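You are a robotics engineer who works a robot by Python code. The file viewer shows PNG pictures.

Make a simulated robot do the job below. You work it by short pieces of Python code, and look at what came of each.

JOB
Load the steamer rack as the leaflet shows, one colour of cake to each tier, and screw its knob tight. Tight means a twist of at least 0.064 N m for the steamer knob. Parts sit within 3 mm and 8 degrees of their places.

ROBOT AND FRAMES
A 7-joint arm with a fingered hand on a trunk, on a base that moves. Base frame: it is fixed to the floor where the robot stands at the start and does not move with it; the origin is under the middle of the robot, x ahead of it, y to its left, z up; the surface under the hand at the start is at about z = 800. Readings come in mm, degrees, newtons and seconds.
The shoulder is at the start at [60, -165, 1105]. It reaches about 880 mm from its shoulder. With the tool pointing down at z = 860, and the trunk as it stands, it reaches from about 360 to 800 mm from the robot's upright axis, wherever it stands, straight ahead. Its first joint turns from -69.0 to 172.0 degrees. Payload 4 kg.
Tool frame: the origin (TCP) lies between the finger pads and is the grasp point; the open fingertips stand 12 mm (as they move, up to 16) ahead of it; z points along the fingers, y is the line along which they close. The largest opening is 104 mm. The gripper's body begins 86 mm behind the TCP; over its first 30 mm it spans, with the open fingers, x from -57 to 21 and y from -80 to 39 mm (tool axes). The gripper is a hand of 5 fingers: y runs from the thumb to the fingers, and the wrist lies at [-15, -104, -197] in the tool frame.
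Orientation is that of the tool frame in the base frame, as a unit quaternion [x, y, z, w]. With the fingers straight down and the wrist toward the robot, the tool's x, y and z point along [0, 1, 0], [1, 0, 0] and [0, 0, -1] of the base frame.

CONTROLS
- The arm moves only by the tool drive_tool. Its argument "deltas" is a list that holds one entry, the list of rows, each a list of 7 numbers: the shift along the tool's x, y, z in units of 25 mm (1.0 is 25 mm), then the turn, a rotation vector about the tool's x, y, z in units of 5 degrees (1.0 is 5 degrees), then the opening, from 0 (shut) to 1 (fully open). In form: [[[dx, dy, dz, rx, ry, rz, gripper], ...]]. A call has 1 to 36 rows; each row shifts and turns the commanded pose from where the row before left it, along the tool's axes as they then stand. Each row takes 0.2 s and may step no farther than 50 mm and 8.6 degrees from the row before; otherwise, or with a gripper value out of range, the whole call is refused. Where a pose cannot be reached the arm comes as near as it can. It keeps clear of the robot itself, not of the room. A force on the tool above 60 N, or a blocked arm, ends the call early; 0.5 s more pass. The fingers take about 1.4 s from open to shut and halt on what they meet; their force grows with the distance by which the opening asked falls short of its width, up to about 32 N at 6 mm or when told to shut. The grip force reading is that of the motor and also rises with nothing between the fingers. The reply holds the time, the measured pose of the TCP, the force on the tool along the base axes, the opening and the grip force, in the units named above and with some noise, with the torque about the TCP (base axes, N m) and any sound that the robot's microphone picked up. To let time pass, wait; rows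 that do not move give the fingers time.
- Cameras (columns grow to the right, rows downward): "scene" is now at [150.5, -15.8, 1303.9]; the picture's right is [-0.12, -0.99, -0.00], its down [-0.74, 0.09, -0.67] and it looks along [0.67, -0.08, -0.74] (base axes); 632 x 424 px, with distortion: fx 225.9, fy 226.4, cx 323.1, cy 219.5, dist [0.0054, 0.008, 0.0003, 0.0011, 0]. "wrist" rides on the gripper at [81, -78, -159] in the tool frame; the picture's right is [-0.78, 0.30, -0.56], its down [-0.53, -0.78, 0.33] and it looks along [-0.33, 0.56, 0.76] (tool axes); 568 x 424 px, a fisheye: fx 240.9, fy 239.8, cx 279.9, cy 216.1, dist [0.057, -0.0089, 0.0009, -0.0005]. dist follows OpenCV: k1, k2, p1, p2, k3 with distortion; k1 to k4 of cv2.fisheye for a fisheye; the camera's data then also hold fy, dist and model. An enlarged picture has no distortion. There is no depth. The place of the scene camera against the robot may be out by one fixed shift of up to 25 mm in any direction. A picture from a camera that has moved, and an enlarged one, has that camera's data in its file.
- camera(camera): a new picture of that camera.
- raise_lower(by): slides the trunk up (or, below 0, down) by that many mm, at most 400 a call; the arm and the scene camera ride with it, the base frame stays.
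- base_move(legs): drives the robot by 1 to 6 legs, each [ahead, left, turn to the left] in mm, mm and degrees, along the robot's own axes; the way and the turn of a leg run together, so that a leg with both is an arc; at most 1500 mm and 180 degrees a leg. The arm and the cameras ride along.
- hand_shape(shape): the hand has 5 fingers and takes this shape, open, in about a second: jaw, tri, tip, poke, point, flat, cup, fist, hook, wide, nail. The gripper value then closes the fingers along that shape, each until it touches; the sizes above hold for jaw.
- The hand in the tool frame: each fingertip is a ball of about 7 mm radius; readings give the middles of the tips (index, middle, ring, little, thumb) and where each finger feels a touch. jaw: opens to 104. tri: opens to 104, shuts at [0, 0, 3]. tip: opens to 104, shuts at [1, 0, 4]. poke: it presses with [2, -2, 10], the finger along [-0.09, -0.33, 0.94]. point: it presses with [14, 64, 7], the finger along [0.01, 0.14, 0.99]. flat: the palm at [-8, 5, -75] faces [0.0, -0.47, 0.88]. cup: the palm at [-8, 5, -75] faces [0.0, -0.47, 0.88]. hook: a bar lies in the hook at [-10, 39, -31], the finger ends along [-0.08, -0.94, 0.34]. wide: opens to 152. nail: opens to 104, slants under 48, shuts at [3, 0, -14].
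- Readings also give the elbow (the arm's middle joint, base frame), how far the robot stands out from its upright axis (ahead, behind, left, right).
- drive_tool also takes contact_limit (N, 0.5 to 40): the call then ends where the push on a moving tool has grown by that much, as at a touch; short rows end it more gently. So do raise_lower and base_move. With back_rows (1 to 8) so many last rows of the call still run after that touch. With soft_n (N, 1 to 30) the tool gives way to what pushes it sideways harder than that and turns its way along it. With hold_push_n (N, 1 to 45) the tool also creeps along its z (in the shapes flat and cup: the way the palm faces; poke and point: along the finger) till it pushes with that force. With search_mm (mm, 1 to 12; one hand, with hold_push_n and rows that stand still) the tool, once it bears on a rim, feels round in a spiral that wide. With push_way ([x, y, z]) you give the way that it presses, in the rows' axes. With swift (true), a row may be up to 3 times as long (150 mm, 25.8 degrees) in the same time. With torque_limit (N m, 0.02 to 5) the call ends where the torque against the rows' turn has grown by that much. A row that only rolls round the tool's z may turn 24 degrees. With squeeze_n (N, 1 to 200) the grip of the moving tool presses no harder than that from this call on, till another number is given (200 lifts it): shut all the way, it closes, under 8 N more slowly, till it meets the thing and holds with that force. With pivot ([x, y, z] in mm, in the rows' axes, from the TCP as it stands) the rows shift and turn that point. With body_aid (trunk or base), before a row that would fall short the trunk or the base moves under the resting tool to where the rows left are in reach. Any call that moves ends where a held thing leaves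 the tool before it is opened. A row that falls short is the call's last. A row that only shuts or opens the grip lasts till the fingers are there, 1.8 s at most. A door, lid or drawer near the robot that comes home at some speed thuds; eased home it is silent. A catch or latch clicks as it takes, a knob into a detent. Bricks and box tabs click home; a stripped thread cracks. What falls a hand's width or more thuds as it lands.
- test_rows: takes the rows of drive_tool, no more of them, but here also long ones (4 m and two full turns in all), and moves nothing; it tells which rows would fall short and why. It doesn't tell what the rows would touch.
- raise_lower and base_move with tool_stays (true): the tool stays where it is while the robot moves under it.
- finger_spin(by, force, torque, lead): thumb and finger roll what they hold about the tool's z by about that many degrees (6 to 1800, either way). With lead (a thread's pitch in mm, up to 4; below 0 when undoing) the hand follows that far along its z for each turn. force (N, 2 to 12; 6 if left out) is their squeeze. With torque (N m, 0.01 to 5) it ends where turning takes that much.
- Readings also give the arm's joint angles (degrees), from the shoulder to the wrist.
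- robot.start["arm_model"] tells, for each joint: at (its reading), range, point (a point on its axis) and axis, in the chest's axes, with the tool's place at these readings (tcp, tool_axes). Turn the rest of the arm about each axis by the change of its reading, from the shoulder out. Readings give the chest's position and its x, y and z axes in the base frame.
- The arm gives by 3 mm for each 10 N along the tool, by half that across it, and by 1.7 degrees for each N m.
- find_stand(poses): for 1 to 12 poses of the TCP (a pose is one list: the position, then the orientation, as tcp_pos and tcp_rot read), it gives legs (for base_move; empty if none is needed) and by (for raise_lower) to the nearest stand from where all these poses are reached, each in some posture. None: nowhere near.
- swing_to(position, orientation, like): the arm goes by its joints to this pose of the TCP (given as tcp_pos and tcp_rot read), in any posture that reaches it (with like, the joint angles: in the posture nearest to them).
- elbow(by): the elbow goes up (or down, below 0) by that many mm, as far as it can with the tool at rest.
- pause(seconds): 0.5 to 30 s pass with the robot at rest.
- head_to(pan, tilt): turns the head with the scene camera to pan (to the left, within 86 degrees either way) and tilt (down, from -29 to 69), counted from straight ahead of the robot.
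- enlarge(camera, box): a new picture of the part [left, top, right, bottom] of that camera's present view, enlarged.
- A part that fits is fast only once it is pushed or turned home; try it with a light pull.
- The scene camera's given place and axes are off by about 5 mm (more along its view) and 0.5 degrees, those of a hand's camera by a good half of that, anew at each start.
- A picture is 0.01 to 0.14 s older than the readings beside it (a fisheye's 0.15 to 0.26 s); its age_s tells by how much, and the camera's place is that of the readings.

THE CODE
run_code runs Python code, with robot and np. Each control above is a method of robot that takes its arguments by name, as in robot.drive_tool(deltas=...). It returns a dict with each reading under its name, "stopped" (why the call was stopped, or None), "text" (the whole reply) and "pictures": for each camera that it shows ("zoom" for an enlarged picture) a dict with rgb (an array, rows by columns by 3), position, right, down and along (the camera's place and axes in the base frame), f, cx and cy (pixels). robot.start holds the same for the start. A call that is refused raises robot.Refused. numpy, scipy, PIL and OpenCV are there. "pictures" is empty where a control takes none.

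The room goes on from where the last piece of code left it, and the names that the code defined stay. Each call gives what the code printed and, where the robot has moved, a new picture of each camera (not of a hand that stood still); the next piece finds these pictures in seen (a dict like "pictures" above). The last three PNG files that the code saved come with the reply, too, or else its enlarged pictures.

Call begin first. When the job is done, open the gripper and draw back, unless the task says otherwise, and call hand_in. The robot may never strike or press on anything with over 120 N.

Request:
begin()

```text
The code runs in /workdir/runs/start0.
t: 0.0
tcp_pos: [469.2, -166.4, 1086.0]
tcp_rot: [0.708, 0.707, -0.001, -0.001]
ft_force: [0.0, 0.2, 0.1]
torque: [0.02, 0.0, 0.0]
grip_width: 103.4
grasp_force: 0.1
shape: jaw
fingertips: [[5.4, 58.8, 3.1], [-11.0, 59.6, 4.0], [-28.6, 58.9, -0.5], [-42.7, 57.2, -19.0], [0.2, -59.0, 2.2]]
joint angles: [83.3, 51.5, -44.4, 122.7, 72.0, -110.4, 57.3]
elbow: [283.8, -422.7, 1093.4]
trunk travel left (down, up): [-600.0, 310.0]
robot x, y, heading: [-1.5, -3.3, -0.0]
stands out: [545.0, 240.0, 240.0, 504.0]
chest position: [3.6, -4.1, 1106.1]
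chest axes: [[1.0, 0.0, -0.0022], [0.0, 1.0, 0.0028], [0.0022, -0.0028, 1.0]]
head pan, tilt: [-7.1, 47.7]
at 0 s; pictures: scene, wrist
```

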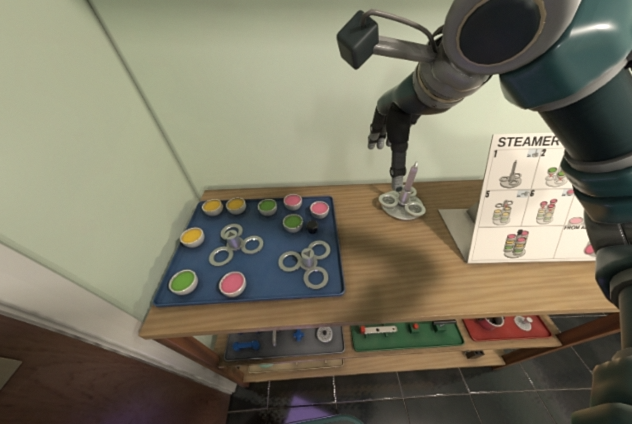

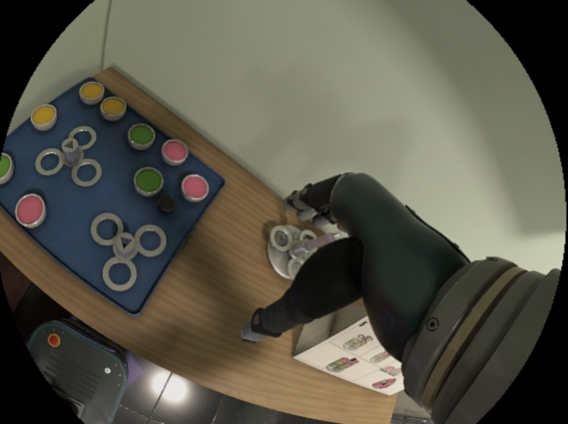

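```python
from PIL import Image
print(robot.start.keys())
print(robot.start['arm_model'])
for k,v in robot.start['pictures'].items():
    print(k,{a:b for a,b in v.items() if a!='rgb'})
r=robot.enlarge(camera='scene',box=[460,120,620,280]); Image.fromarray(r['pictures']['zoom']['rgb']).save('a.png')
print({a:b for a,b in r['pictures']['zoom'].items() if a!='rgb'}, r['pictures']['zoom']['rgb'].shape)
r=robot.enlarge(camera='scene',box=[150,180,350,315]); Image.fromarray(r['pictures']['zoom']['rgb']).save('b.png')
r=robot.enlarge(camera='scene',box=[350,150,455,230]); Image.fromarray(r['pictures']['zoom']['rgb']).save('c.png')
```

```text
dict_keys(['stopped', 'text', 't', 'tcp_pos', 'tcp_rot', 'ft_force', 'torque', 'grip_width', 'grasp_force', 'shape', 'fingertips', 'joint angles', 'elbow', 'trunk travel left (down, up)', 'robot x, y, heading', 'stands out', 'chest position', 'chest axes', 'head pan, tilt', 'pictures', 'arm_model'])
{'at': [83.32, 51.51, -44.45, 122.73, 72.04, -110.44, 57.34], 'range': [[-66.0, 170.0], [-23.0, 147.0], [-147.0, 147.0], [2.0, 144.0], [-164.0, 164.0], [-115.0, 115.0], [-172.0, 172.0]], 'point': [[57.5, -91.9, 0.3], [57.5, -161.9, 0.5], [120.6, -241.7, -6.5], [280.3, -419.3, -10.0], [317.1, -346.7, 55.2], [359.0, -174.5, 181.5], [392.2, -174.7, 137.7]], 'axis': [[0.0, -1.0, 0.0028], [-0.1142, -0.0028, -0.9935], [0.6183, -0.783, -0.0688], [-0.4752, -0.4421, 0.7607], [0.1923, 0.7915, 0.5801], [0.6703, -0.5377, 0.5115], [0.6044, -0.0043, -0.7966]], 'slides': [False, False, False, False, False, False, False], 'tcp': [464.1, -160.5, -15.5], 'tool_axes': [[0.0007, 1.0, -0.0048], [1.0, -0.0007, 0.0033], [0.0033, -0.0048, -1.0]]}
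scene {'position': array([ 150.5,  -15.8, 1303.9]), 'right': array([-0.1229, -0.9924, -0.0025]), 'down': array([-0.7354,  0.0928, -0.6712]), 'along': array([ 0.6664, -0.0806, -0.7413]), 'f': 225.9, 'cx': 323.1, 'cy': 219.5, 'fy': 226.4, 'dist': array([0.0054, 0.008 , 0.0003, 0.0011, 0.    ]), 'model': 'radial', 'age_s': 0.054}
wrist {'position': array([ 390.5,  -84.7, 1245.8]), 'right': array([ 0.296 , -0.7765,  0.5563]), 'down': array([-0.7779, -0.534 , -0.3314]), 'along': array([ 0.5542, -0.3345, -0.7621]), 'f': 240.9, 'cx': 279.9, 'cy': 216.1, 'fy': 239.8, 'dist': array([ 0.057 , -0.0089,  0.0009, -0.0005]), 'model': 'fisheye', 'age_s': 0.242}
{'position': array([ 150.5,  -15.8, 1303.9]), 'right': array([-0.1229, -0.9924, -0.0025]), 'down': array([-0.7354,  0.0928, -0.6712]), 'along': array([ 0.6664, -0.0806, -0.7413]), 'f': 599.7, 'cx': -233.9, 'cy': 261.9, 'age_s': 0.054} (421, 632, 3)
at 0 s; pictures: a.png, b.png, c.png
```

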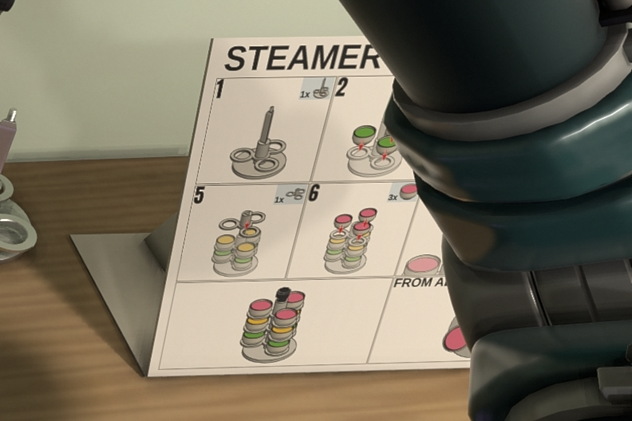

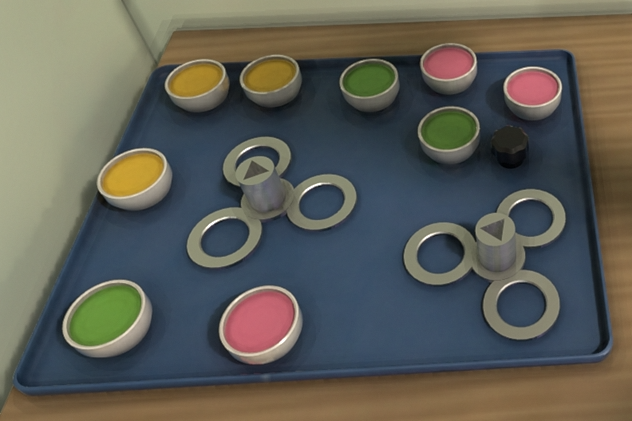

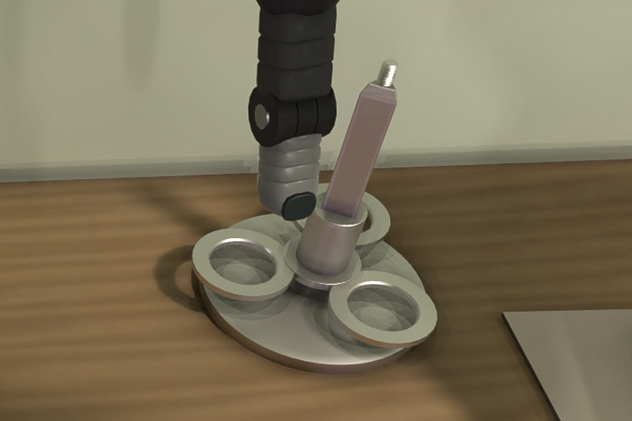

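```python
import cv2, time
from scipy.spatial.transform import Rotation as Rot
np.set_printoptions(precision=2,suppress=True,linewidth=150)
S={'r':robot.start}
def upd(r):
    S['r']=r; return r
def pose(r=None):
    r=r or S['r']
    return np.array(r['tcp_pos'],float), Rot.from_quat(r['tcp_rot'])
CMD={'p':pose()[0],'R':pose()[1],'g':1.0}
def rows_to(p0,R0,p1,R1,g,step=25,astep=6,n=None):
    p1=np.array(p1,float)
    d=np.linalg.norm(p1-p0); rv=(R0.inv()*R1).as_rotvec(); a=np.degrees(np.linalg.norm(rv))
    if n is None: n=max(1,int(np.ceil(max(d/step,a/astep))))
    rows=[];R=R0
    for i in range(n):
        dl=R.inv().apply((p1-p0)/n)/25
        rows.append(list(dl)+list(np.degrees(rv)/n/5)+[g])
        R=R*Rot.from_rotvec(rv/n)
    return [[float(x) for x in r] for r in rows]
def brief(r):
    return 't %.1f pos %s F %s T %s w %.1f gf %.1f stop %s'%(r['t'],np.array(r['tcp_pos']),np.array(r['ft_force']),np.array(r['torque']),r['grip_width'],r['grasp_force'],r['stopped'])
def save(pic,name):
    Image.fromarray(pic['rgb']).save(name)
def zoom(cam,box,name=None):
    r=robot.enlarge(camera=cam,box=[int(b) for b in box]); z=r['pictures']['zoom']
    if name: save(z,name)
    return z
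p0,R0=pose()
rows=rows_to(p0,R0,[430,130,1090],R0,1.0)
print(robot.test_rows(deltas=[rows])['text'])
r=upd(robot.drive_tool(deltas=[rows])); print(r['text'])
```

```text
every row is in reach
fingertips at the last pose, as now bent (base frame): [[486.0, 137.0, 1088.0], [487.0, 120.0, 1087.0], [487.0, 103.0, 1091.0], [485.0, 88.0, 1110.0], [369.0, 131.0, 1089.0]]
t: 3.6
tcp_pos: [430.0, 129.8, 1092.0]
tcp_rot: [0.708, 0.707, -0.001, -0.001]
ft_force: [1.0, 0.3, 0.0]
torque: [0.0, 0.04, -0.02]
grip_width: 103.4
grasp_force: 0.1
shape: jaw
fingertips: [[5.4, 58.8, 3.1], [-11.0, 59.6, 4.0], [-28.6, 58.9, -0.5], [-42.7, 57.2, -19.0], [0.2, -59.0, 2.2]]
joint angles: [118.4, 9.7, -83.2, 106.7, 83.4, -97.5, 96.2]
elbow: [354.3, -205.3, 1268.7]
joints allow a turn about the tool's z of: [110.0, -200.0]
trunk travel left (down, up): [-600.0, 310.0]
robot x, y, heading: [-1.5, -3.3, -0.0]
stands out: [505.0, 240.0, 240.0, 262.0]
chest position: [2.4, -0.7, 1105.0]
chest axes: [[1.0, 0.0, -0.0024], [0.0, 1.0, 0.0008], [0.0024, -0.0008, 1.0]]
head pan, tilt: [-7.1, 47.7]
at 4 s; pictures: scene, wrist
```

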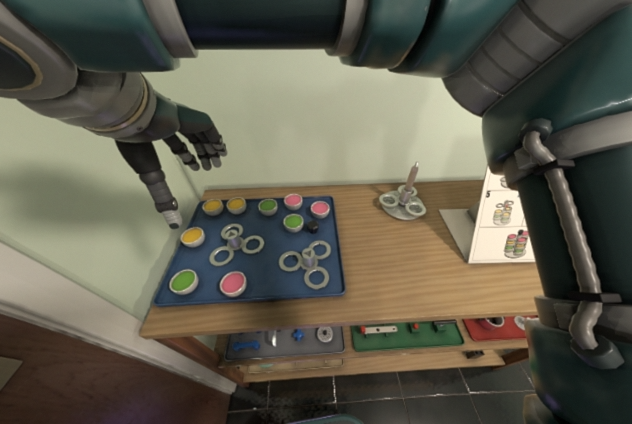

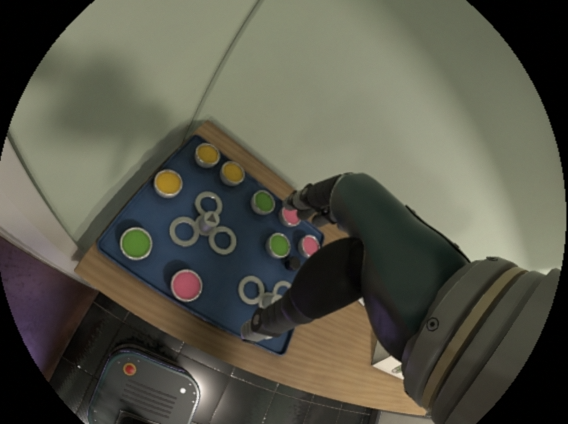

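```python
def ray(pic,u,v):
    f=pic['f']; fy=pic.get('fy',f)
    K=np.array([[f,0,pic['cx']],[0,fy,pic['cy']],[0,0,1.]])
    pt=np.array([[[u,v]]],float)
    m=pic.get('model')
    if m=='fisheye': x,y=cv2.fisheye.undistortPoints(pt,K,np.array(pic['dist'],float))[0,0]
    elif m=='radial': x,y=cv2.undistortPoints(pt,K,np.array(pic['dist'],float))[0,0]
    else: x,y=(u-pic['cx'])/f,(v-pic['cy'])/fy
    d=x*np.array(pic['right'])+y*np.array(pic['down'])+np.array(pic['along'])
    return np.array(pic['position'],float), d/np.linalg.norm(d)
def onz(pic,u,v,z):
    o,d=ray(pic,u,v); return o+d*(z-o[2])/d[2]
def proj(pic,P):
    P=np.atleast_2d(np.array(P,float))-np.array(pic['position'])
    M=np.array([pic['right'],pic['down'],pic['along']]); C=P@M.T
    f=pic['f']; fy=pic.get('fy',f)
    K=np.array([[f,0,pic['cx']],[0,fy,pic['cy']],[0,0,1.]])
    m=pic.get('model')
    if m=='fisheye': o=cv2.fisheye.projectPoints(C[None],np.zeros(3),np.zeros(3),K,np.array(pic['dist'],float))[0].reshape(-1,2)
    elif m=='radial': o=cv2.projectPoints(C[None],np.zeros(3),np.zeros(3),K,np.array(pic['dist'],float))[0].reshape(-1,2)
    else: o=np.stack([f*C[:,0]/C[:,2]+pic['cx'],fy*C[:,1]/C[:,2]+pic['cy']],1)
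    return o
def tri(obs):
    A=np.zeros((3,3));b=np.zeros(3);rs=[]
    for pic,u,v in obs:
        o,d=ray(pic,u,v);M=np.eye(3)-np.outer(d,d);A+=M;b+=M@o;rs.append((o,M))
    P=np.linalg.solve(A,b)
    return P,[round(float(np.linalg.norm(M@(P-o))),1) for o,M in rs]
sc0=seen['scene']; w1=seen['wrist']; w0=robot.start['pictures']['wrist']
for n,(u,v) in dict(tblFL=(139,335),tblBL=(205,188),tblF=(500,313),tblB=(450,181),rack=(403,209),leafL=(468,263),leafR=(590,262),standL=(439,210),trayFL=(155,305),trayFR=(343,294),trayBR=(333,197),trayBL=(200,201)).items():
    print(n,onz(sc0,u,v,800))
for n,a,b,c in [('green FL',(183,280),(135,243),None),('pink F',(232,283),(186,285),(31,209)),('yel L',(191,236),(168,183),(43,116)),('green',(293,221),(278,244),(148,179))]:
    print(n,tri([(sc0,*a),(w1,*b)]+([(w0,*c)] if c else [])))
SZ={}
SZ['t1']=zoom('scene',[200,215,275,275],'a.png')
SZ['t2']=zoom('scene',[270,232,345,295],'b.png')
SZ['rack']=zoom('scene',[360,155,450,225],'c.png')
```

```text
tblFL [334.52 343.99 800.  ]
tblBL [798.15 316.32 800.  ]
tblF [ 284.91 -416.04  800.  ]
tblB [ 729.95 -536.62  800.  ]
rack [ 616.37 -322.72  800.  ]
leafL [ 409.72 -416.81  800.  ]
leafR [ 377.99 -716.8   800.  ]
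standL [ 598.35 -431.92  800.  ]
trayFL [394.81 335.29 800.  ]
trayFR [367.24 -86.03 800.  ]
trayBR [ 698.54 -113.7   800.  ]
trayBL [732.85 317.76 800.  ]
green FL (array([431.57, 258.86, 845.22]), [10.0, 10.0])
pink F (array([422.58, 151.21, 822.71]), [15.7, 9.1, 7.7])
yel L (array([571.32, 276.09, 826.08]), [16.8, 9.7, 7.7])
green (array([591.65,  10.26, 826.79]), [10.9, 5.5, 5.8])
at 4 s; pictures: a.png, b.png, c.png
```

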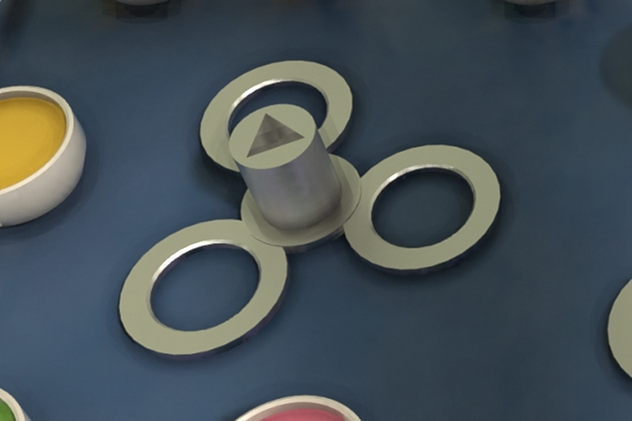

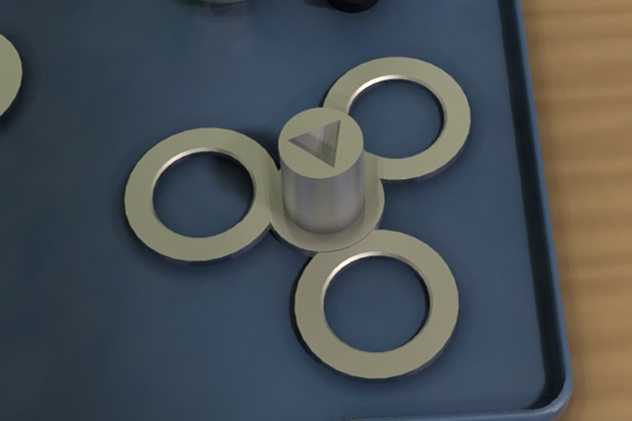

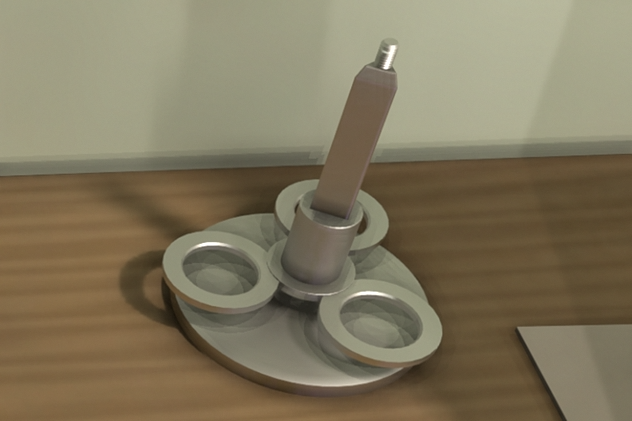

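```python
Rdown=Rot.from_matrix(np.array([[0,1,0],[1,0,0],[0,0,-1.]]).T)
def Ryaw(a): return Rot.from_euler('z',a,degrees=True)*Rdown
def move(p=None,R=None,g=None,step=25,astep=6,n=None,test=True,settle=0,**kw):
    p0,R0=CMD['p'],CMD['R']
    p=p0 if p is None else np.array(p,float); R=R0 if R is None else R; g=CMD['g'] if g is None else g
    rows=rows_to(p0,R0,p,R,g,step,astep,n)+[[0,0,0,0,0,0,float(g)]]*settle
    if test and len(rows)<=36:
        t=robot.test_rows(deltas=[rows])['text']
        if not t.startswith('every row is in reach'):
            print(t); raise RuntimeError('not in reach')
    for i in range(0,len(rows),36):
        r=upd(robot.drive_tool(deltas=[rows[i:i+36]],**kw))
        if r['stopped']: break
    CMD['g']=g
    if r['stopped']: CMD['p'],CMD['R']=pose(); print('STOPPED',r['stopped'])
    else: CMD['p'],CMD['R']=p,R
    return r
CMD['p'],CMD['R']=pose()
r=move([430,-165,1120],Ryaw(0)); print(brief(r))
r=move([420,-420,1170],Ryaw(-50)); print(r['text'])
```

```text
t 6.5 pos [ 429.1 -165.9 1117.3] F [ 0.4 -0.3  0.6] T [0.03 0.   0.03] w 103.4 gf 0.0 stop None
t: 9.2
tcp_pos: [419.0, -420.4, 1167.3]
tcp_rot: [0.939, 0.345, 0.001, -0.003]
ft_force: [0.2, -0.7, -0.2]
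torque: [0.03, -0.04, 0.0]
grip_width: 103.8
grasp_force: 0.1
shape: jaw
fingertips: [[5.4, 58.8, 3.1], [-11.0, 59.6, 4.0], [-28.6, 58.9, -0.5], [-42.7, 57.2, -19.0], [0.2, -59.0, 2.2]]
joint angles: [143.3, 76.5, -101.3, 107.2, 75.0, -115.3, 66.2]
elbow: [120.5, -493.0, 1179.7]
joints allow a turn about the tool's z of: [40.0, -140.0]
trunk travel left (down, up): [-600.0, 310.0]
robot x, y, heading: [-1.5, -3.3, -0.0]
stands out: [472.0, 240.0, 240.0, 563.0]
chest position: [1.5, -3.2, 1103.6]
chest axes: [[1.0, 0.0, -0.0012], [0.0, 1.0, 0.0038], [0.0012, -0.0038, 1.0]]
head pan, tilt: [-7.1, 47.7]
at 9 s; pictures: scene, wrist
```

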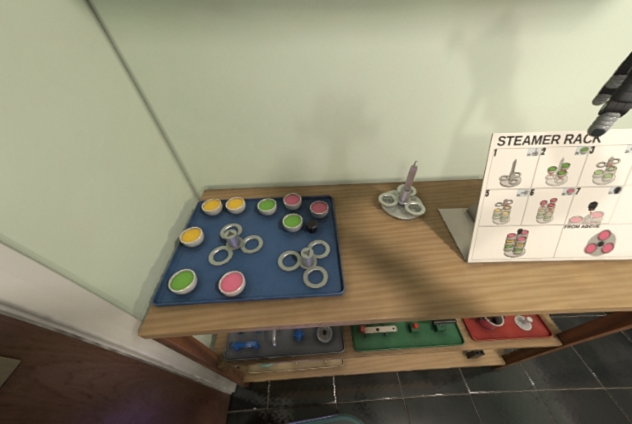

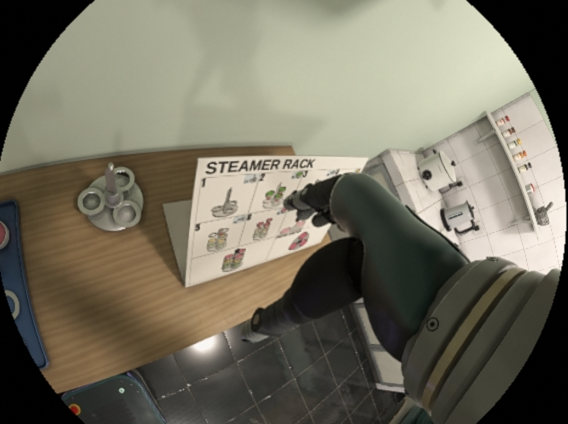

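```python
w2=seen['wrist']; sc2=seen['scene']
WZ={'rack2':zoom('wrist',[65,150,160,240])}
r=upd(robot.head_to(pan=-50,tilt=35)); 
sc=robot.camera(camera='scene')['pictures']['scene']
q=proj(sc,[onz(sc2,468,263,800),onz(sc2,630,262,800)]);print(q)
```

```text
[[320.95 281.81]
 [394.25 225.88]]
at 11 s; pictures: scene, wrist, 016_zoom.png
```

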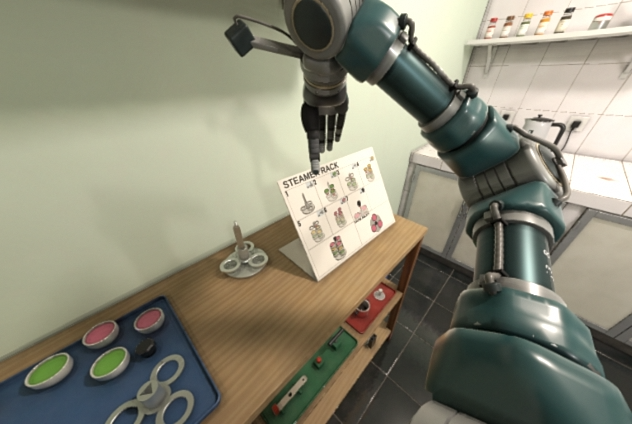

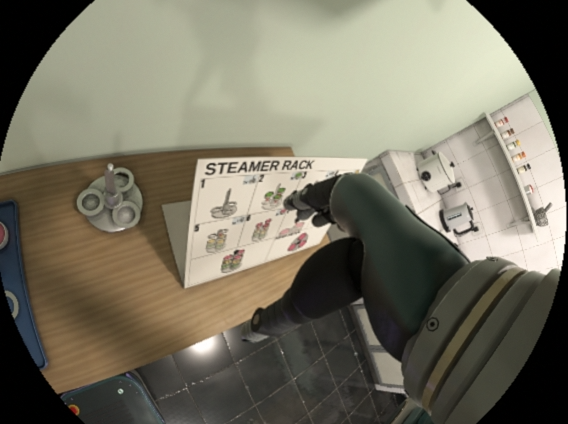

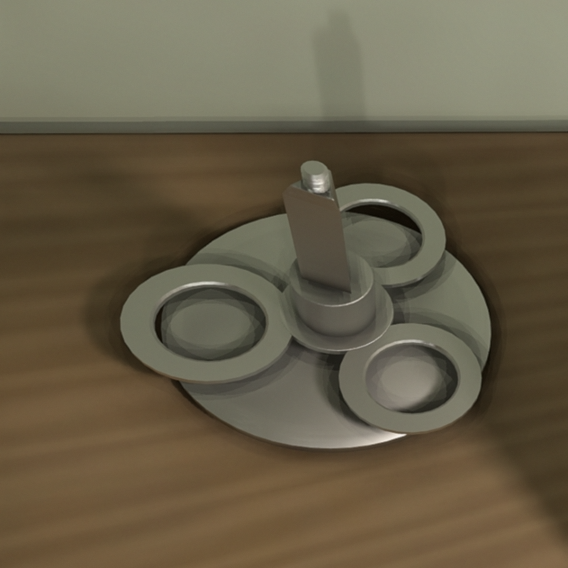

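```python
r=upd(robot.head_to(pan=-22,tilt=42)); 
sc=robot.camera(camera='scene')['pictures']['scene']; save(sc,'c.png')
q=proj(sc,[onz(sc2,468,263,800),onz(sc2,630,262,800)]);print(q)
z=zoom('scene',[400,130,560,270],'a.png')
```

```text
[[413.63 265.04]
 [526.35 236.67]]
at 12 s; pictures: scene, wrist, c.png, a.png
```

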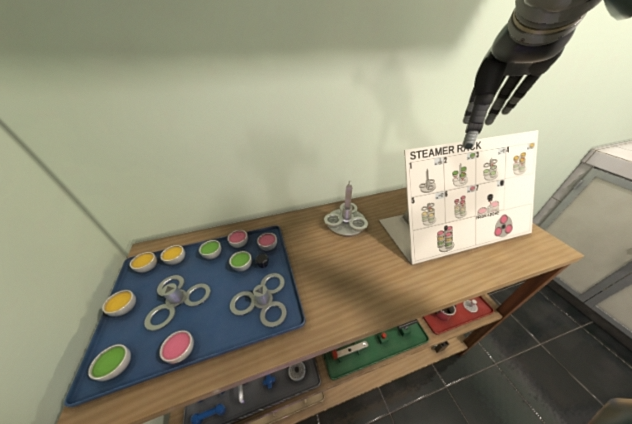

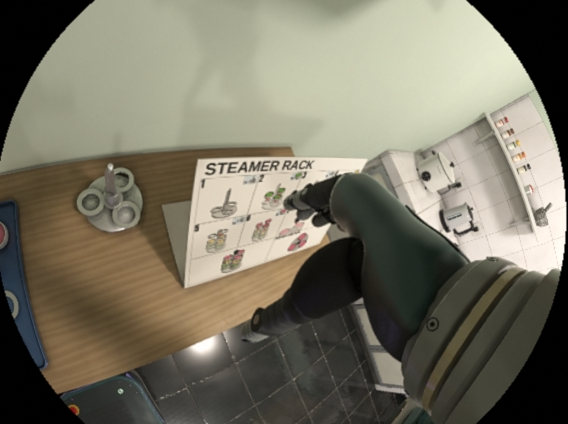

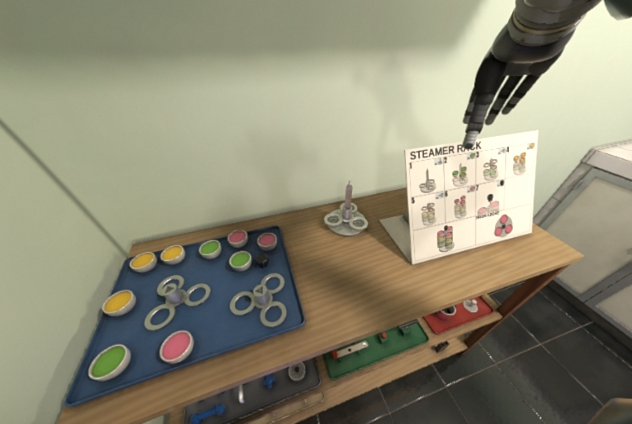

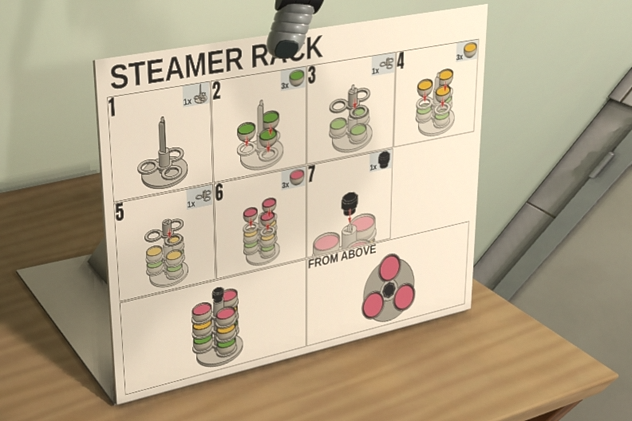

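```python
z=zoom('scene',[440,145,540,190],'a.png')
z=zoom('scene',[410,185,510,228],'b.png')
z=zoom('scene',[425,210,525,258],'c.png')
```

```text
at 12 s; pictures: a.png, b.png, c.png
```

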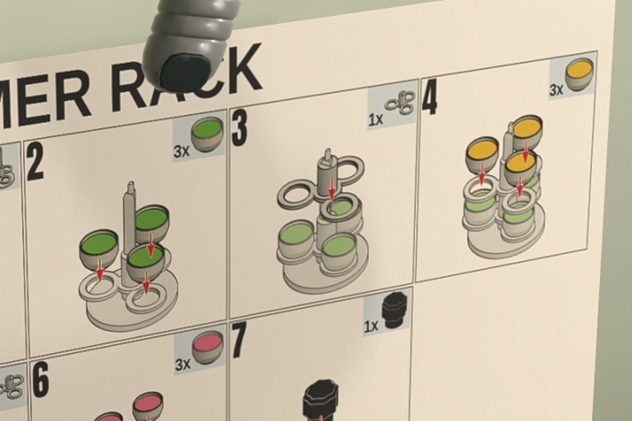

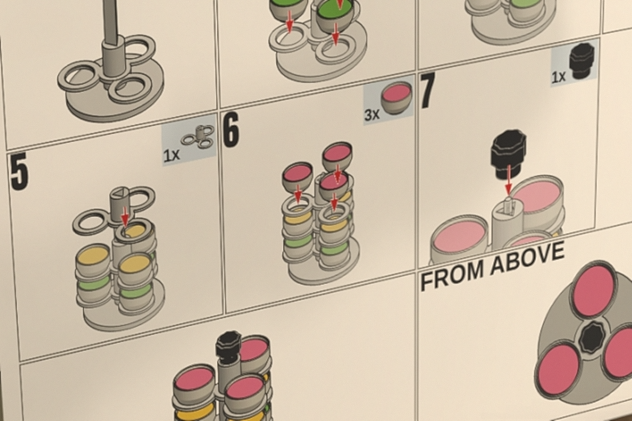

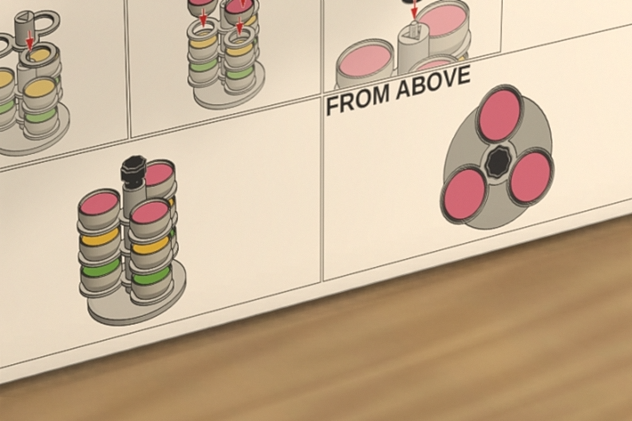

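```python
r=move([450,-200,1080],Ryaw(0)); print(brief(r))
r=move([450,-100,1000],Ryaw(60)); print(r['text'])
r=upd(robot.head_to(pan=-12,tilt=45))
r=upd(robot.hand_shape(shape='tip')); print(r['fingertips'])
r=move(g=0.5,settle=2); print(r['grip_width'],r['fingertips'])
sc=robot.camera(camera='scene')['pictures']['scene']; q=proj(sc,pose()[0])[0]; print(q)
z=zoom('scene',[q[0]-100,q[1]-130,q[0]+100,q[1]+30],'a.png')
r=upd(robot.hand_shape(shape='tri')); print(r['fingertips'])
r=move(g=0.5,settle=2); print(r['grip_width'],r['fingertips'])
z=zoom('scene',[q[0]-100,q[1]-130,q[0]+100,q[1]+30],'b.png')
```

```text
t 14.6 pos [ 446.6 -197.1 1078.6] F [0.5 0.2 0.8] T [ 0.    0.04 -0.01] w 103.8 gf 0.0 stop None
t: 17.2
tcp_pos: [450.4, -97.7, 997.7]
tcp_rot: [0.258, 0.966, 0.0, -0.001]
ft_force: [-0.4, -0.4, 0.2]
torque: [-0.01, 0.01, -0.03]
grip_width: 103.8
grasp_force: 0.1
shape: jaw
fingertips: [[5.4, 58.8, 3.1], [-11.0, 59.6, 4.0], [-28.6, 58.9, -0.5], [-42.7, 57.2, -19.0], [0.2, -59.0, 2.2]]
joint angles: [113.8, 61.6, -100.5, 120.7, 106.1, -56.5, -2.0]
elbow: [225.4, -459.5, 1171.3]
joints allow a turn about the tool's z of: [190.0, -180.0]
trunk travel left (down, up): [-600.0, 310.0]
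robot x, y, heading: [-1.5, -3.3, -0.0]
stands out: [525.0, 240.0, 240.0, 528.0]
chest position: [2.4, -1.6, 1102.7]
chest axes: [[1.0, 0.0, -0.002], [0.0, 1.0, 0.003], [0.002, -0.003, 1.0]]
head pan, tilt: [-22.1, 41.9]
[[-0.3, 58.2, 2.3], [-8.6, -2.7, -46.2], [-24.4, -7.5, -52.5], [-36.6, -8.9, -56.9], [0.2, -59.0, 2.2]]
51.0 [[-0.5, 33.4, 3.7], [-9.3, -4.2, -46.4], [-24.7, -6.6, -55.2], [-37.2, -8.0, -60.4], [0.0, -33.9, 3.4]]
[327.6  220.35]
[[7.5, 57.7, 3.5], [-9.3, 53.6, 5.7], [-24.7, -6.6, -55.2], [-37.2, -8.0, -60.4], [-0.1, -59.2, 2.6]]
51.5 [[9.2, 32.9, 4.3], [-8.5, 33.1, 4.2], [-24.7, -6.6, -55.2], [-36.4, -7.7, -62.3], [0.0, -34.2, 3.2]]
at 24 s; pictures: scene, wrist, a.png, b.png
```

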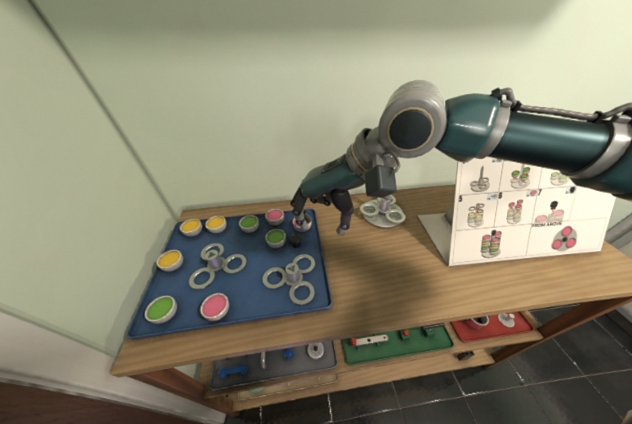

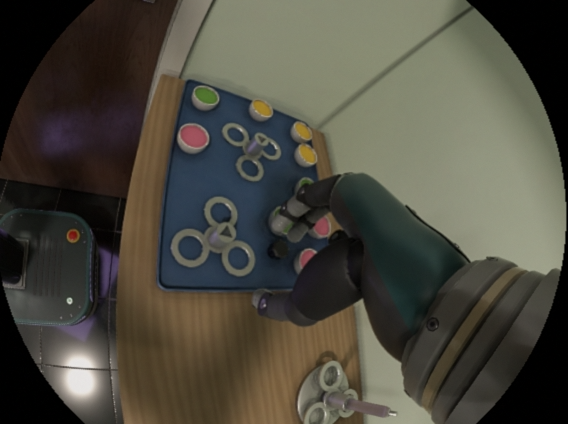

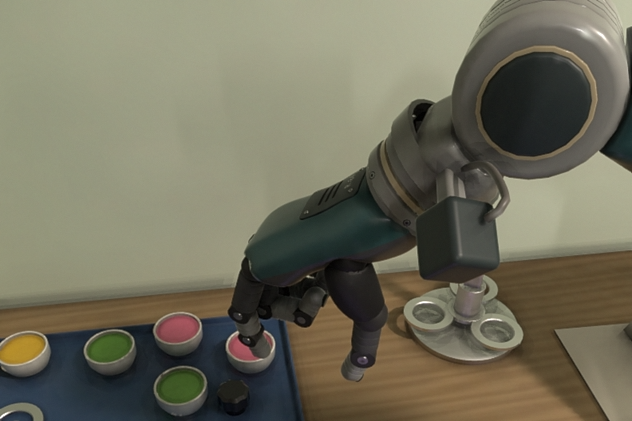

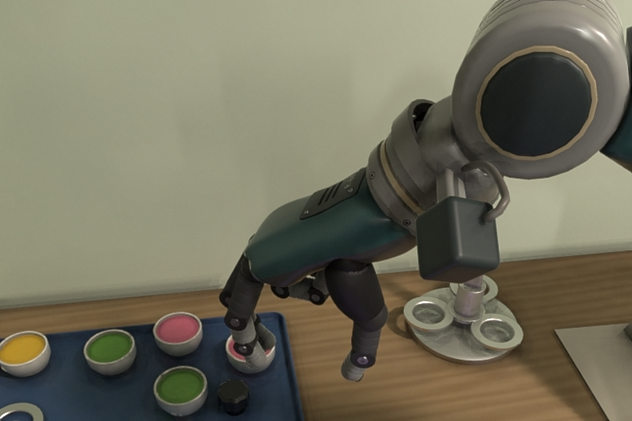

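```python
for i in range(4):
    r=upd(robot.pause(seconds=0.5)); print(r['tcp_pos'],r['tcp_rot'],r['ft_force'],r['torque'])
    c=robot.camera(camera='wrist'); pc=c['pictures']['wrist']; print(pc['position'],pc['along'],pc['right'], list(c.keys()))
z=zoom('wrist',[160,185,270,295],'a.png'); print({a:b for a,b in z.items() if a!='rgb'},z['rgb'].shape)
z=zoom('wrist',[290,345,410,424],'b.png'); print({a:b for a,b in z.items() if a!='rgb'},z['rgb'].shape)
z=zoom('wrist',[255,225,305,275],'c.png'); print({a:b for a,b in z.items() if a!='rgb'},z['rgb'].shape)
```

```text
[450.3, -97.6, 997.6] [0.259, 0.966, 0.0, -0.002] [0.7, 0.3, 0.2] [0.0, -0.01, 0.0]
[ 340.7 -124.4 1157.7] [ 0.57  0.32 -0.76] [ 0.82 -0.13  0.56] ['stopped', 'text', 'taken', 'pictures']
[450.3, -97.6, 997.6] [0.259, 0.966, 0.0, -0.002] [0.3, 0.7, -0.1] [0.0, -0.02, -0.01]
[ 340.7 -124.4 1157.7] [ 0.57  0.32 -0.76] [ 0.82 -0.13  0.56] ['stopped', 'text', 'taken', 'pictures']
[450.3, -97.6, 997.6] [0.259, 0.966, 0.0, -0.002] [-0.2, 0.2, -0.1] [-0.04, 0.0, 0.01]
[ 340.7 -124.4 1157.7] [ 0.57  0.32 -0.76] [ 0.82 -0.13  0.56] ['stopped', 'text', 'taken', 'pictures']
[450.3, -97.6, 997.6] [0.259, 0.966, 0.0, -0.002] [0.4, 0.3, 0.0] [-0.01, 0.01, 0.0]
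[ 340.7 -124.4 1157.7] [ 0.57  0.32 -0.76] [ 0.82 -0.13  0.56] ['stopped', 'text', 'taken', 'pictures']
{'position': array([ 340.7, -124.4, 1157.7]), 'right': array([ 0.82, -0.13,  0.56]), 'down': array([ 0.07, -0.94, -0.33]), 'along': array([ 0.57,  0.32, -0.76]), 'f': 1109.1, 'cx': 613.7, 'cy': 158.7, 'age_s': 0.219} (568, 568, 3)
{'position': array([ 340.7, -124.4, 1157.7]), 'right': array([ 0.82, -0.13,  0.56]), 'down': array([ 0.07, -0.94, -0.33]), 'along': array([ 0.57,  0.32, -0.76]), 'f': 772.0, 'cx': -35.3, 'cy': -426.1, 'age_s': 0.219} (568, 568, 3)
{'position': array([ 340.7, -124.4, 1157.7]), 'right': array([ 0.82, -0.13,  0.56]), 'down': array([ 0.07, -0.94, -0.33]), 'along': array([ 0.57,  0.32, -0.76]), 'f': 2118.9, 'cx': 282.8, 'cy': -21.3, 'age_s': 0.219} (568, 568, 3)
at 26 s; pictures: scene, wrist, a.png, b.png, c.png
```

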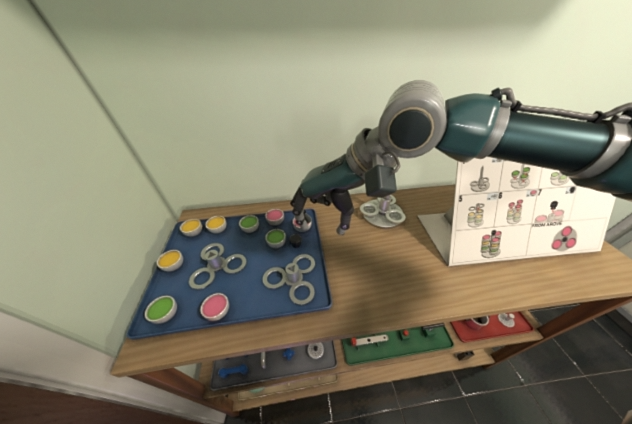

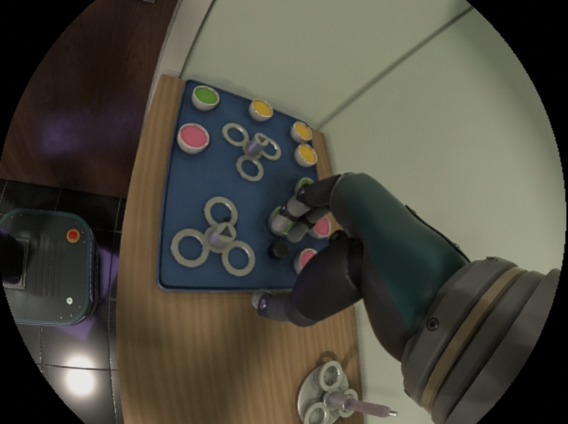

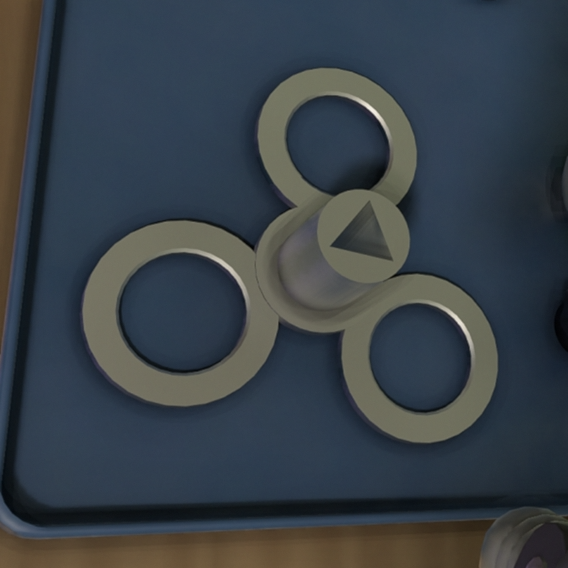

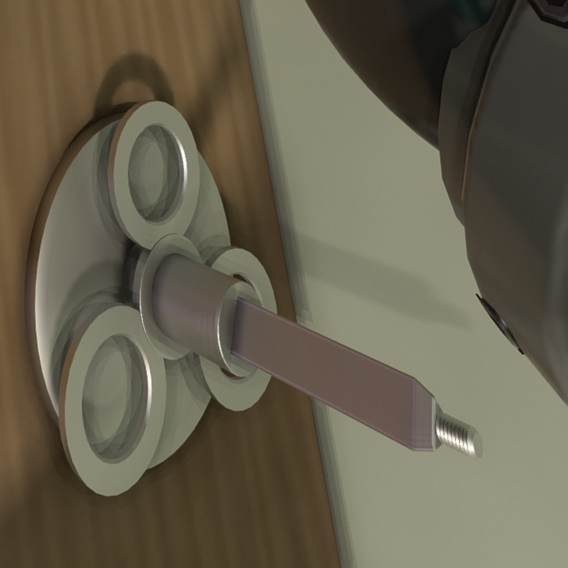

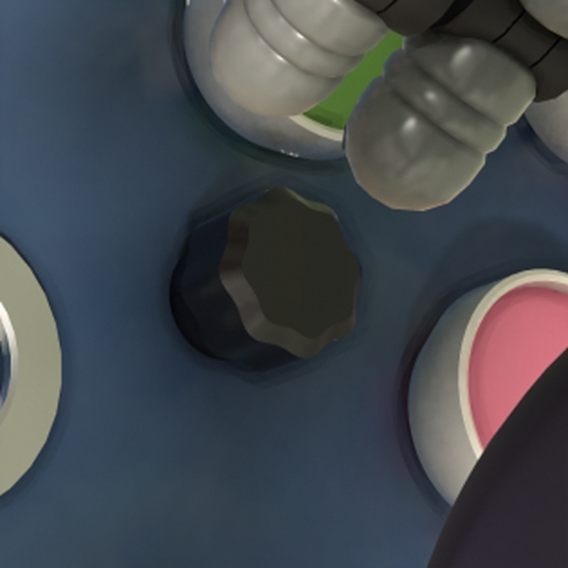

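```python
VIEWS=[]
def snap(cam):
    return robot.camera(camera=cam)['pictures'][cam]
def zoomat(cam,P,h,name=None,base=None,tag=None,keep=True):
    base=base or snap(cam)
    P=np.array(P,float); o=np.array(base['position']); d=(P-o)/np.linalg.norm(P-o)
    if d@np.array(base['along'])<0.3: return None
    a=np.cross(d,[0.3,0.5,0.81]);a/=np.linalg.norm(a);b=np.cross(d,a)
    t=np.linspace(0,2*np.pi,24); q=proj(base,P+h*(np.outer(np.cos(t),a)+np.outer(np.sin(t),b)))
    H,W=base['rgb'].shape[:2]
    c=proj(base,P)[0]
    if not(0<c[0]<W and 0<c[1]<H): return None
    box=[max(0,q[:,0].min()),max(0,q[:,1].min()),min(W,q[:,0].max()),min(H,q[:,1].max())]
    z=zoom(cam,box,name); z=dict(z); z['cam']=cam; z['tag']=tag; z['tcp']=pose(); z['head']=S['r']['head pan, tilt']; z['c']=c
    if keep: VIEWS.append(z)
    return z
def sheet(zs,name,cols=3,sz=400):
    zs=[z for z in zs if z is not None]
    rows=(len(zs)+cols-1)//cols
    im=Image.new('RGB',(cols*sz,rows*sz))
    for i,z in enumerate(zs):
        a=Image.fromarray(z['rgb'] if isinstance(z,dict) else z); a.thumbnail((sz,sz)); im.paste(a,((i%cols)*sz,(i//cols)*sz))
    im.save(name)
w3=seen['wrist']
print(tri([(w3,225,232),(w0,125,243),(w1,268,297)]))
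print(tri([(w3,262,140),(w0,70,146),(w1,210,217)]))
print(tri([(w3,395,413),(w2,110,166)]))
print(tri([(w3,329,402),(w2,110,205)]))
```

```text
(array([478.73, -22.  , 817.59]), [4.2, 5.6, 2.0])
(array([556.62, 163.  , 839.71]), [2.5, 3.1, 1.0])
(array([ 645.33, -337.14,  957.22]), [1.3, 1.3])
(array([ 624.12, -329.64,  841.68]), [0.7, 0.7])
at 26 s; pictures: none, as the robot has not moved
```

```python
OBJ=dict(tA=[475,-22,815],tB=[550,165,815],rack=[620,-325,870],knob=[570,-40,820],
 g1=[430,250,828],p1=[420,140,828],y1=[565,262,828],y2=[675,250,828],y3=[675,190,828],g2=[660,80,828],p2=[670,15,828],p3=[630,-55,828],g3=[590,10,828])
def collect(names,h=dict(tA=90,tB=90,rack=105,knob=30),fn='a.png',cols=4,sz=300):
    upd(robot.pause(seconds=0.6)); base=snap('wrist'); zs=[]
    for n in names:
        z=zoomat('wrist',OBJ[n],h.get(n,45),base=base,tag=n); zs.append(z)
    sheet(zs,fn,cols,sz); return zs
upd(robot.hand_shape(shape='tip')); CMD['g']=1.0
collect(['tA','tB','rack','knob','g1','p1','y1','y2','y3'],fn='a.png')
r=move([530,-90,970],Ryaw(0)); print(brief(r))
collect(['tA','tB','knob','g1','p1','y1','y2','y3','g2','p2','p3','g3'],fn='b.png')
r=move([580,60,960],Ryaw(0)); print(brief(r))
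collect(['tA','tB','g1','p1','y1','y2','y3','g2'],fn='c.png')
```

```text
t 31.0 pos [528.6 -88.9 969.2] F [-0.5 -0.3  0.4] T [0.03 0.02 0.  ] w 90.3 gf 0.0 stop None
t 35.3 pos [580.5  62.1 955.5] F [ 0.6 -0.3  0.6] T [-0.01  0.   -0.03] w 90.3 gf 0.0 stop None
at 36 s; pictures: scene, wrist, a.png, b.png, c.png
```

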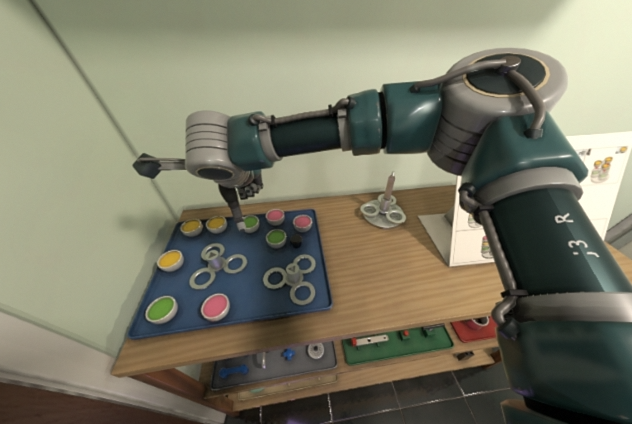

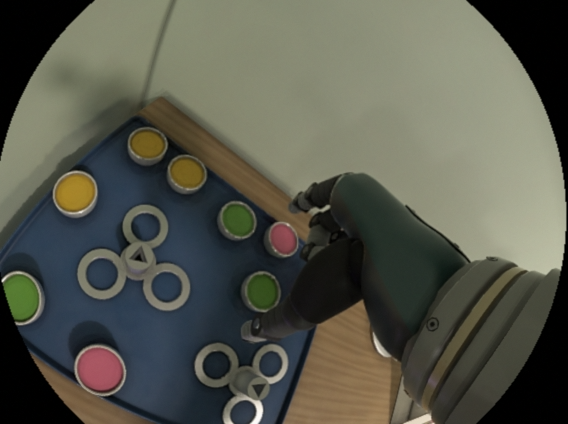

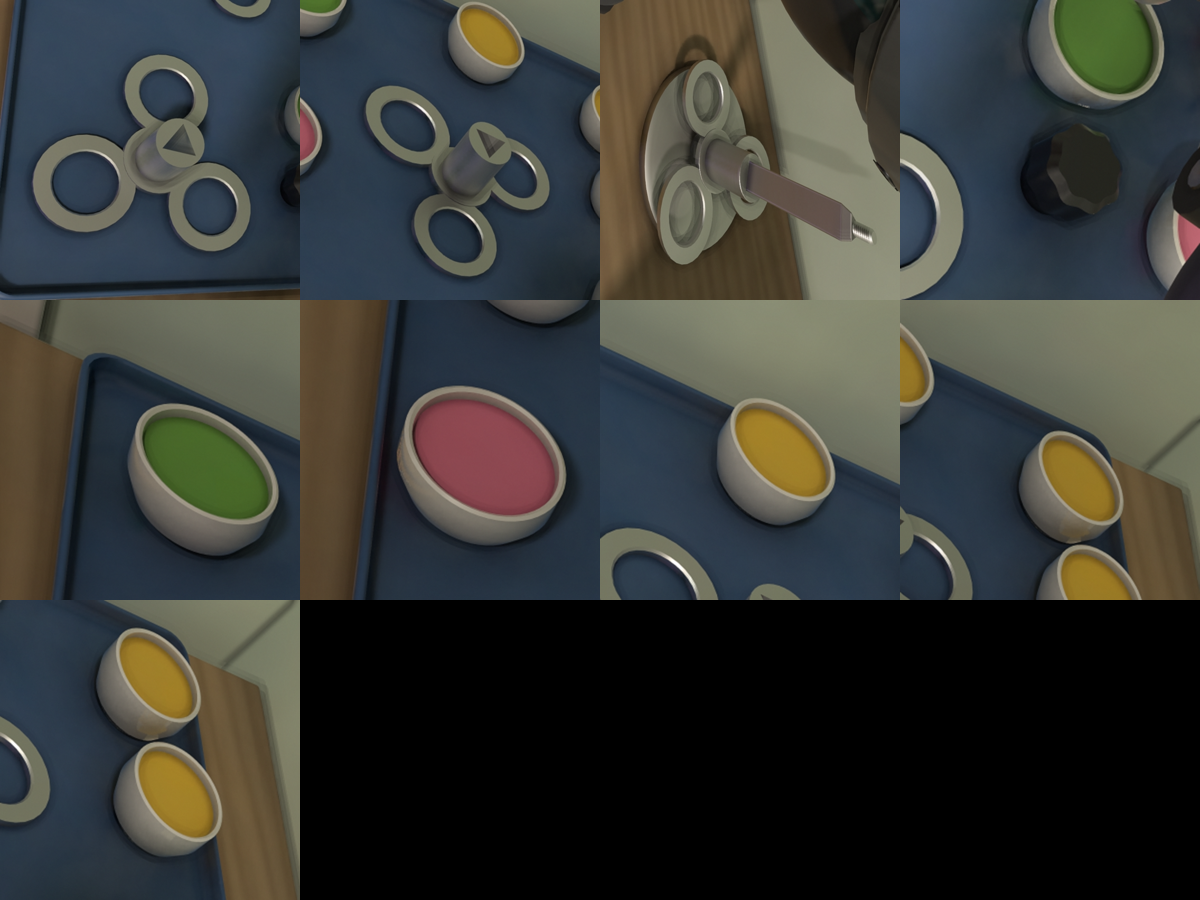

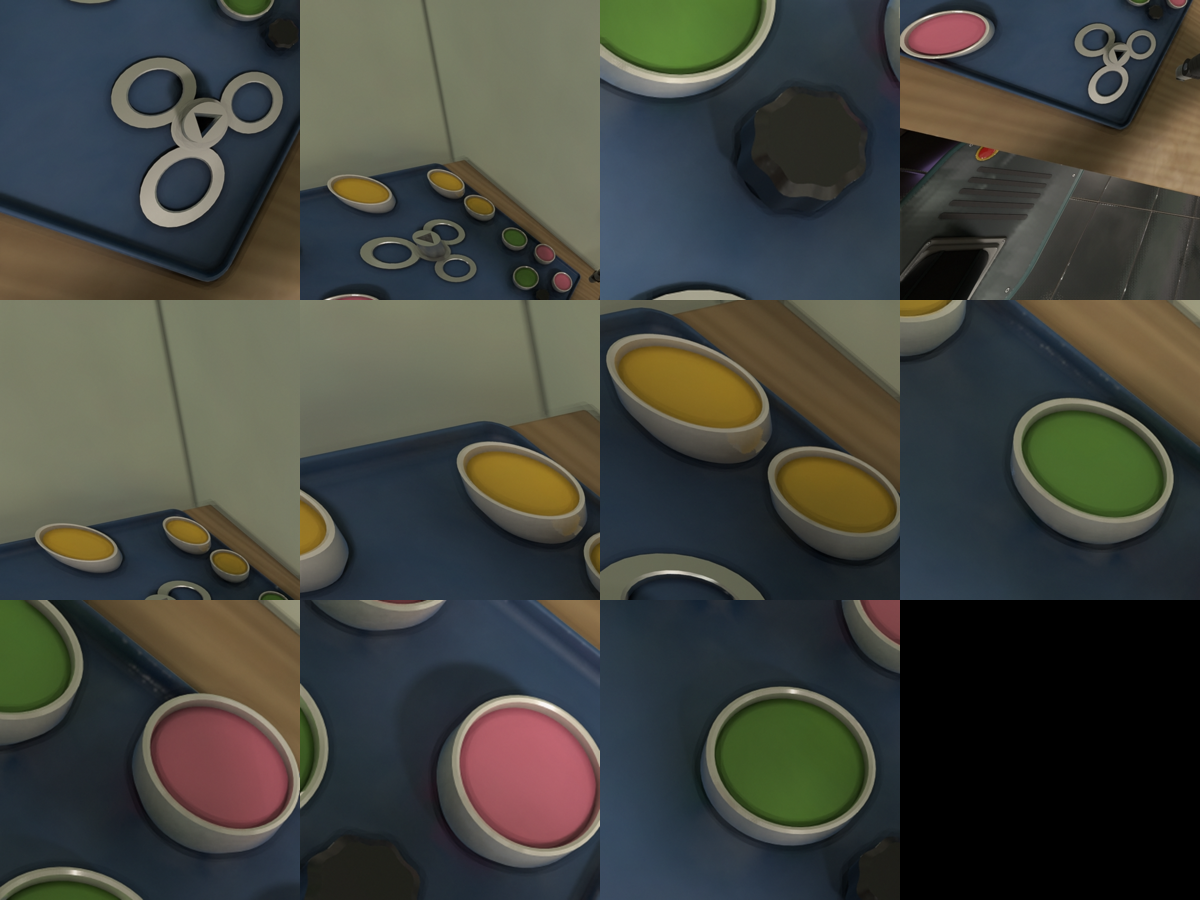

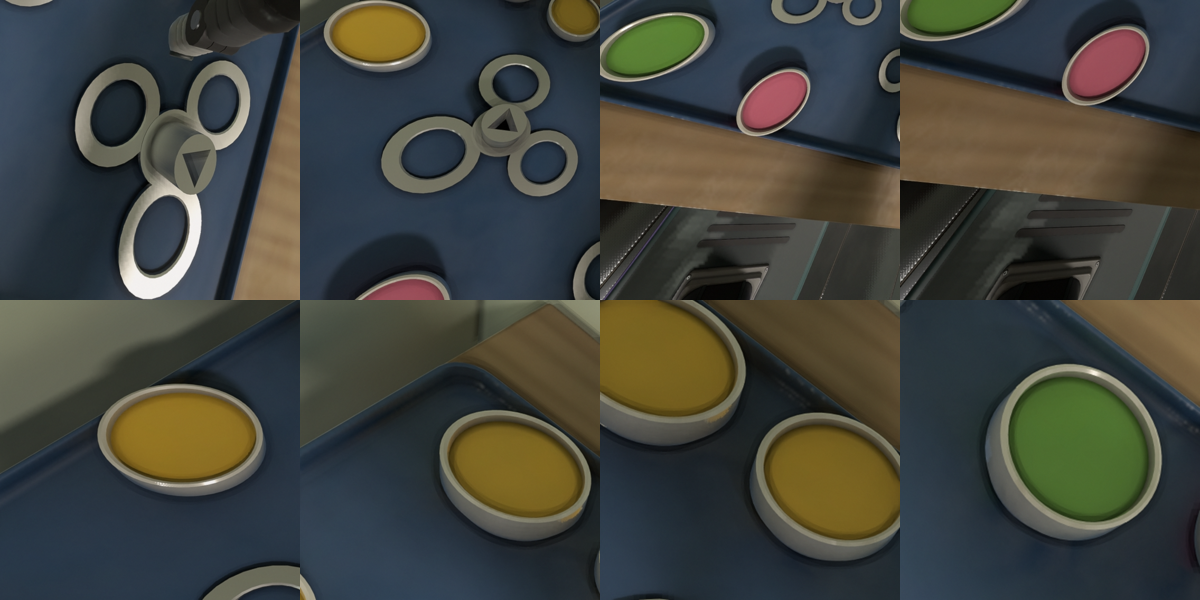

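```python
r=move([580,80,980],Ryaw(75)); print(brief(r), r['joint angles'])
collect(['tA','tB','knob','g1','p1','y1','y2','y3','g2','p2','p3','g3'],fn='a.png')
r=move([500,-150,1030],Ryaw(0)); print(brief(r), r['joint angles'])
r=move([480,-180,1030],Ryaw(-50)); print(brief(r), r['joint angles'])
collect(['tA','tB','knob','rack','p2','p3','g3','g2'],fn='b.png')
r=move([570,-400,1070],Ryaw(-10)); print(brief(r), r['joint angles'])
collect(['rack'],fn='c.png',cols=1,sz=568)
```

```text
t 41.4 pos [579.1  81.2 977.9] F [0.6 0.4 0.2] T [-0.01  0.01 -0.05] w 90.3 gf 0.0 stop None [97.2, 23.5, -88.6, 81.3, 107.5, -59.8, -19.8]
t 46.7 pos [ 499.8 -148.9 1025.8] F [-0.7 -0.1  0.3] T [-0.02  0.03  0.02] w 90.3 gf 0.1 stop None [119.2, 57.1, -100.9, 122.6, 76.4, -77.9, 67.4]
t 49.1 pos [ 478.6 -178.6 1027.5] F [0.4 0.4 0.2] T [ 0.02  0.   -0.01] w 90.3 gf 0.0 stop None [124.2, 46.7, -107.0, 120.5, 81.2, -103.8, 116.5]
t 53.2 pos [ 568.9 -397.8 1064.5] F [-0.2 -0.4  0.2] T [-0.01  0.07 -0.01] w 90.3 gf 0.1 stop None [123.7, 71.5, -105.6, 92.6, 82.0, -74.0, 31.1]
at 54 s; pictures: scene, wrist, a.png, b.png, c.png
```

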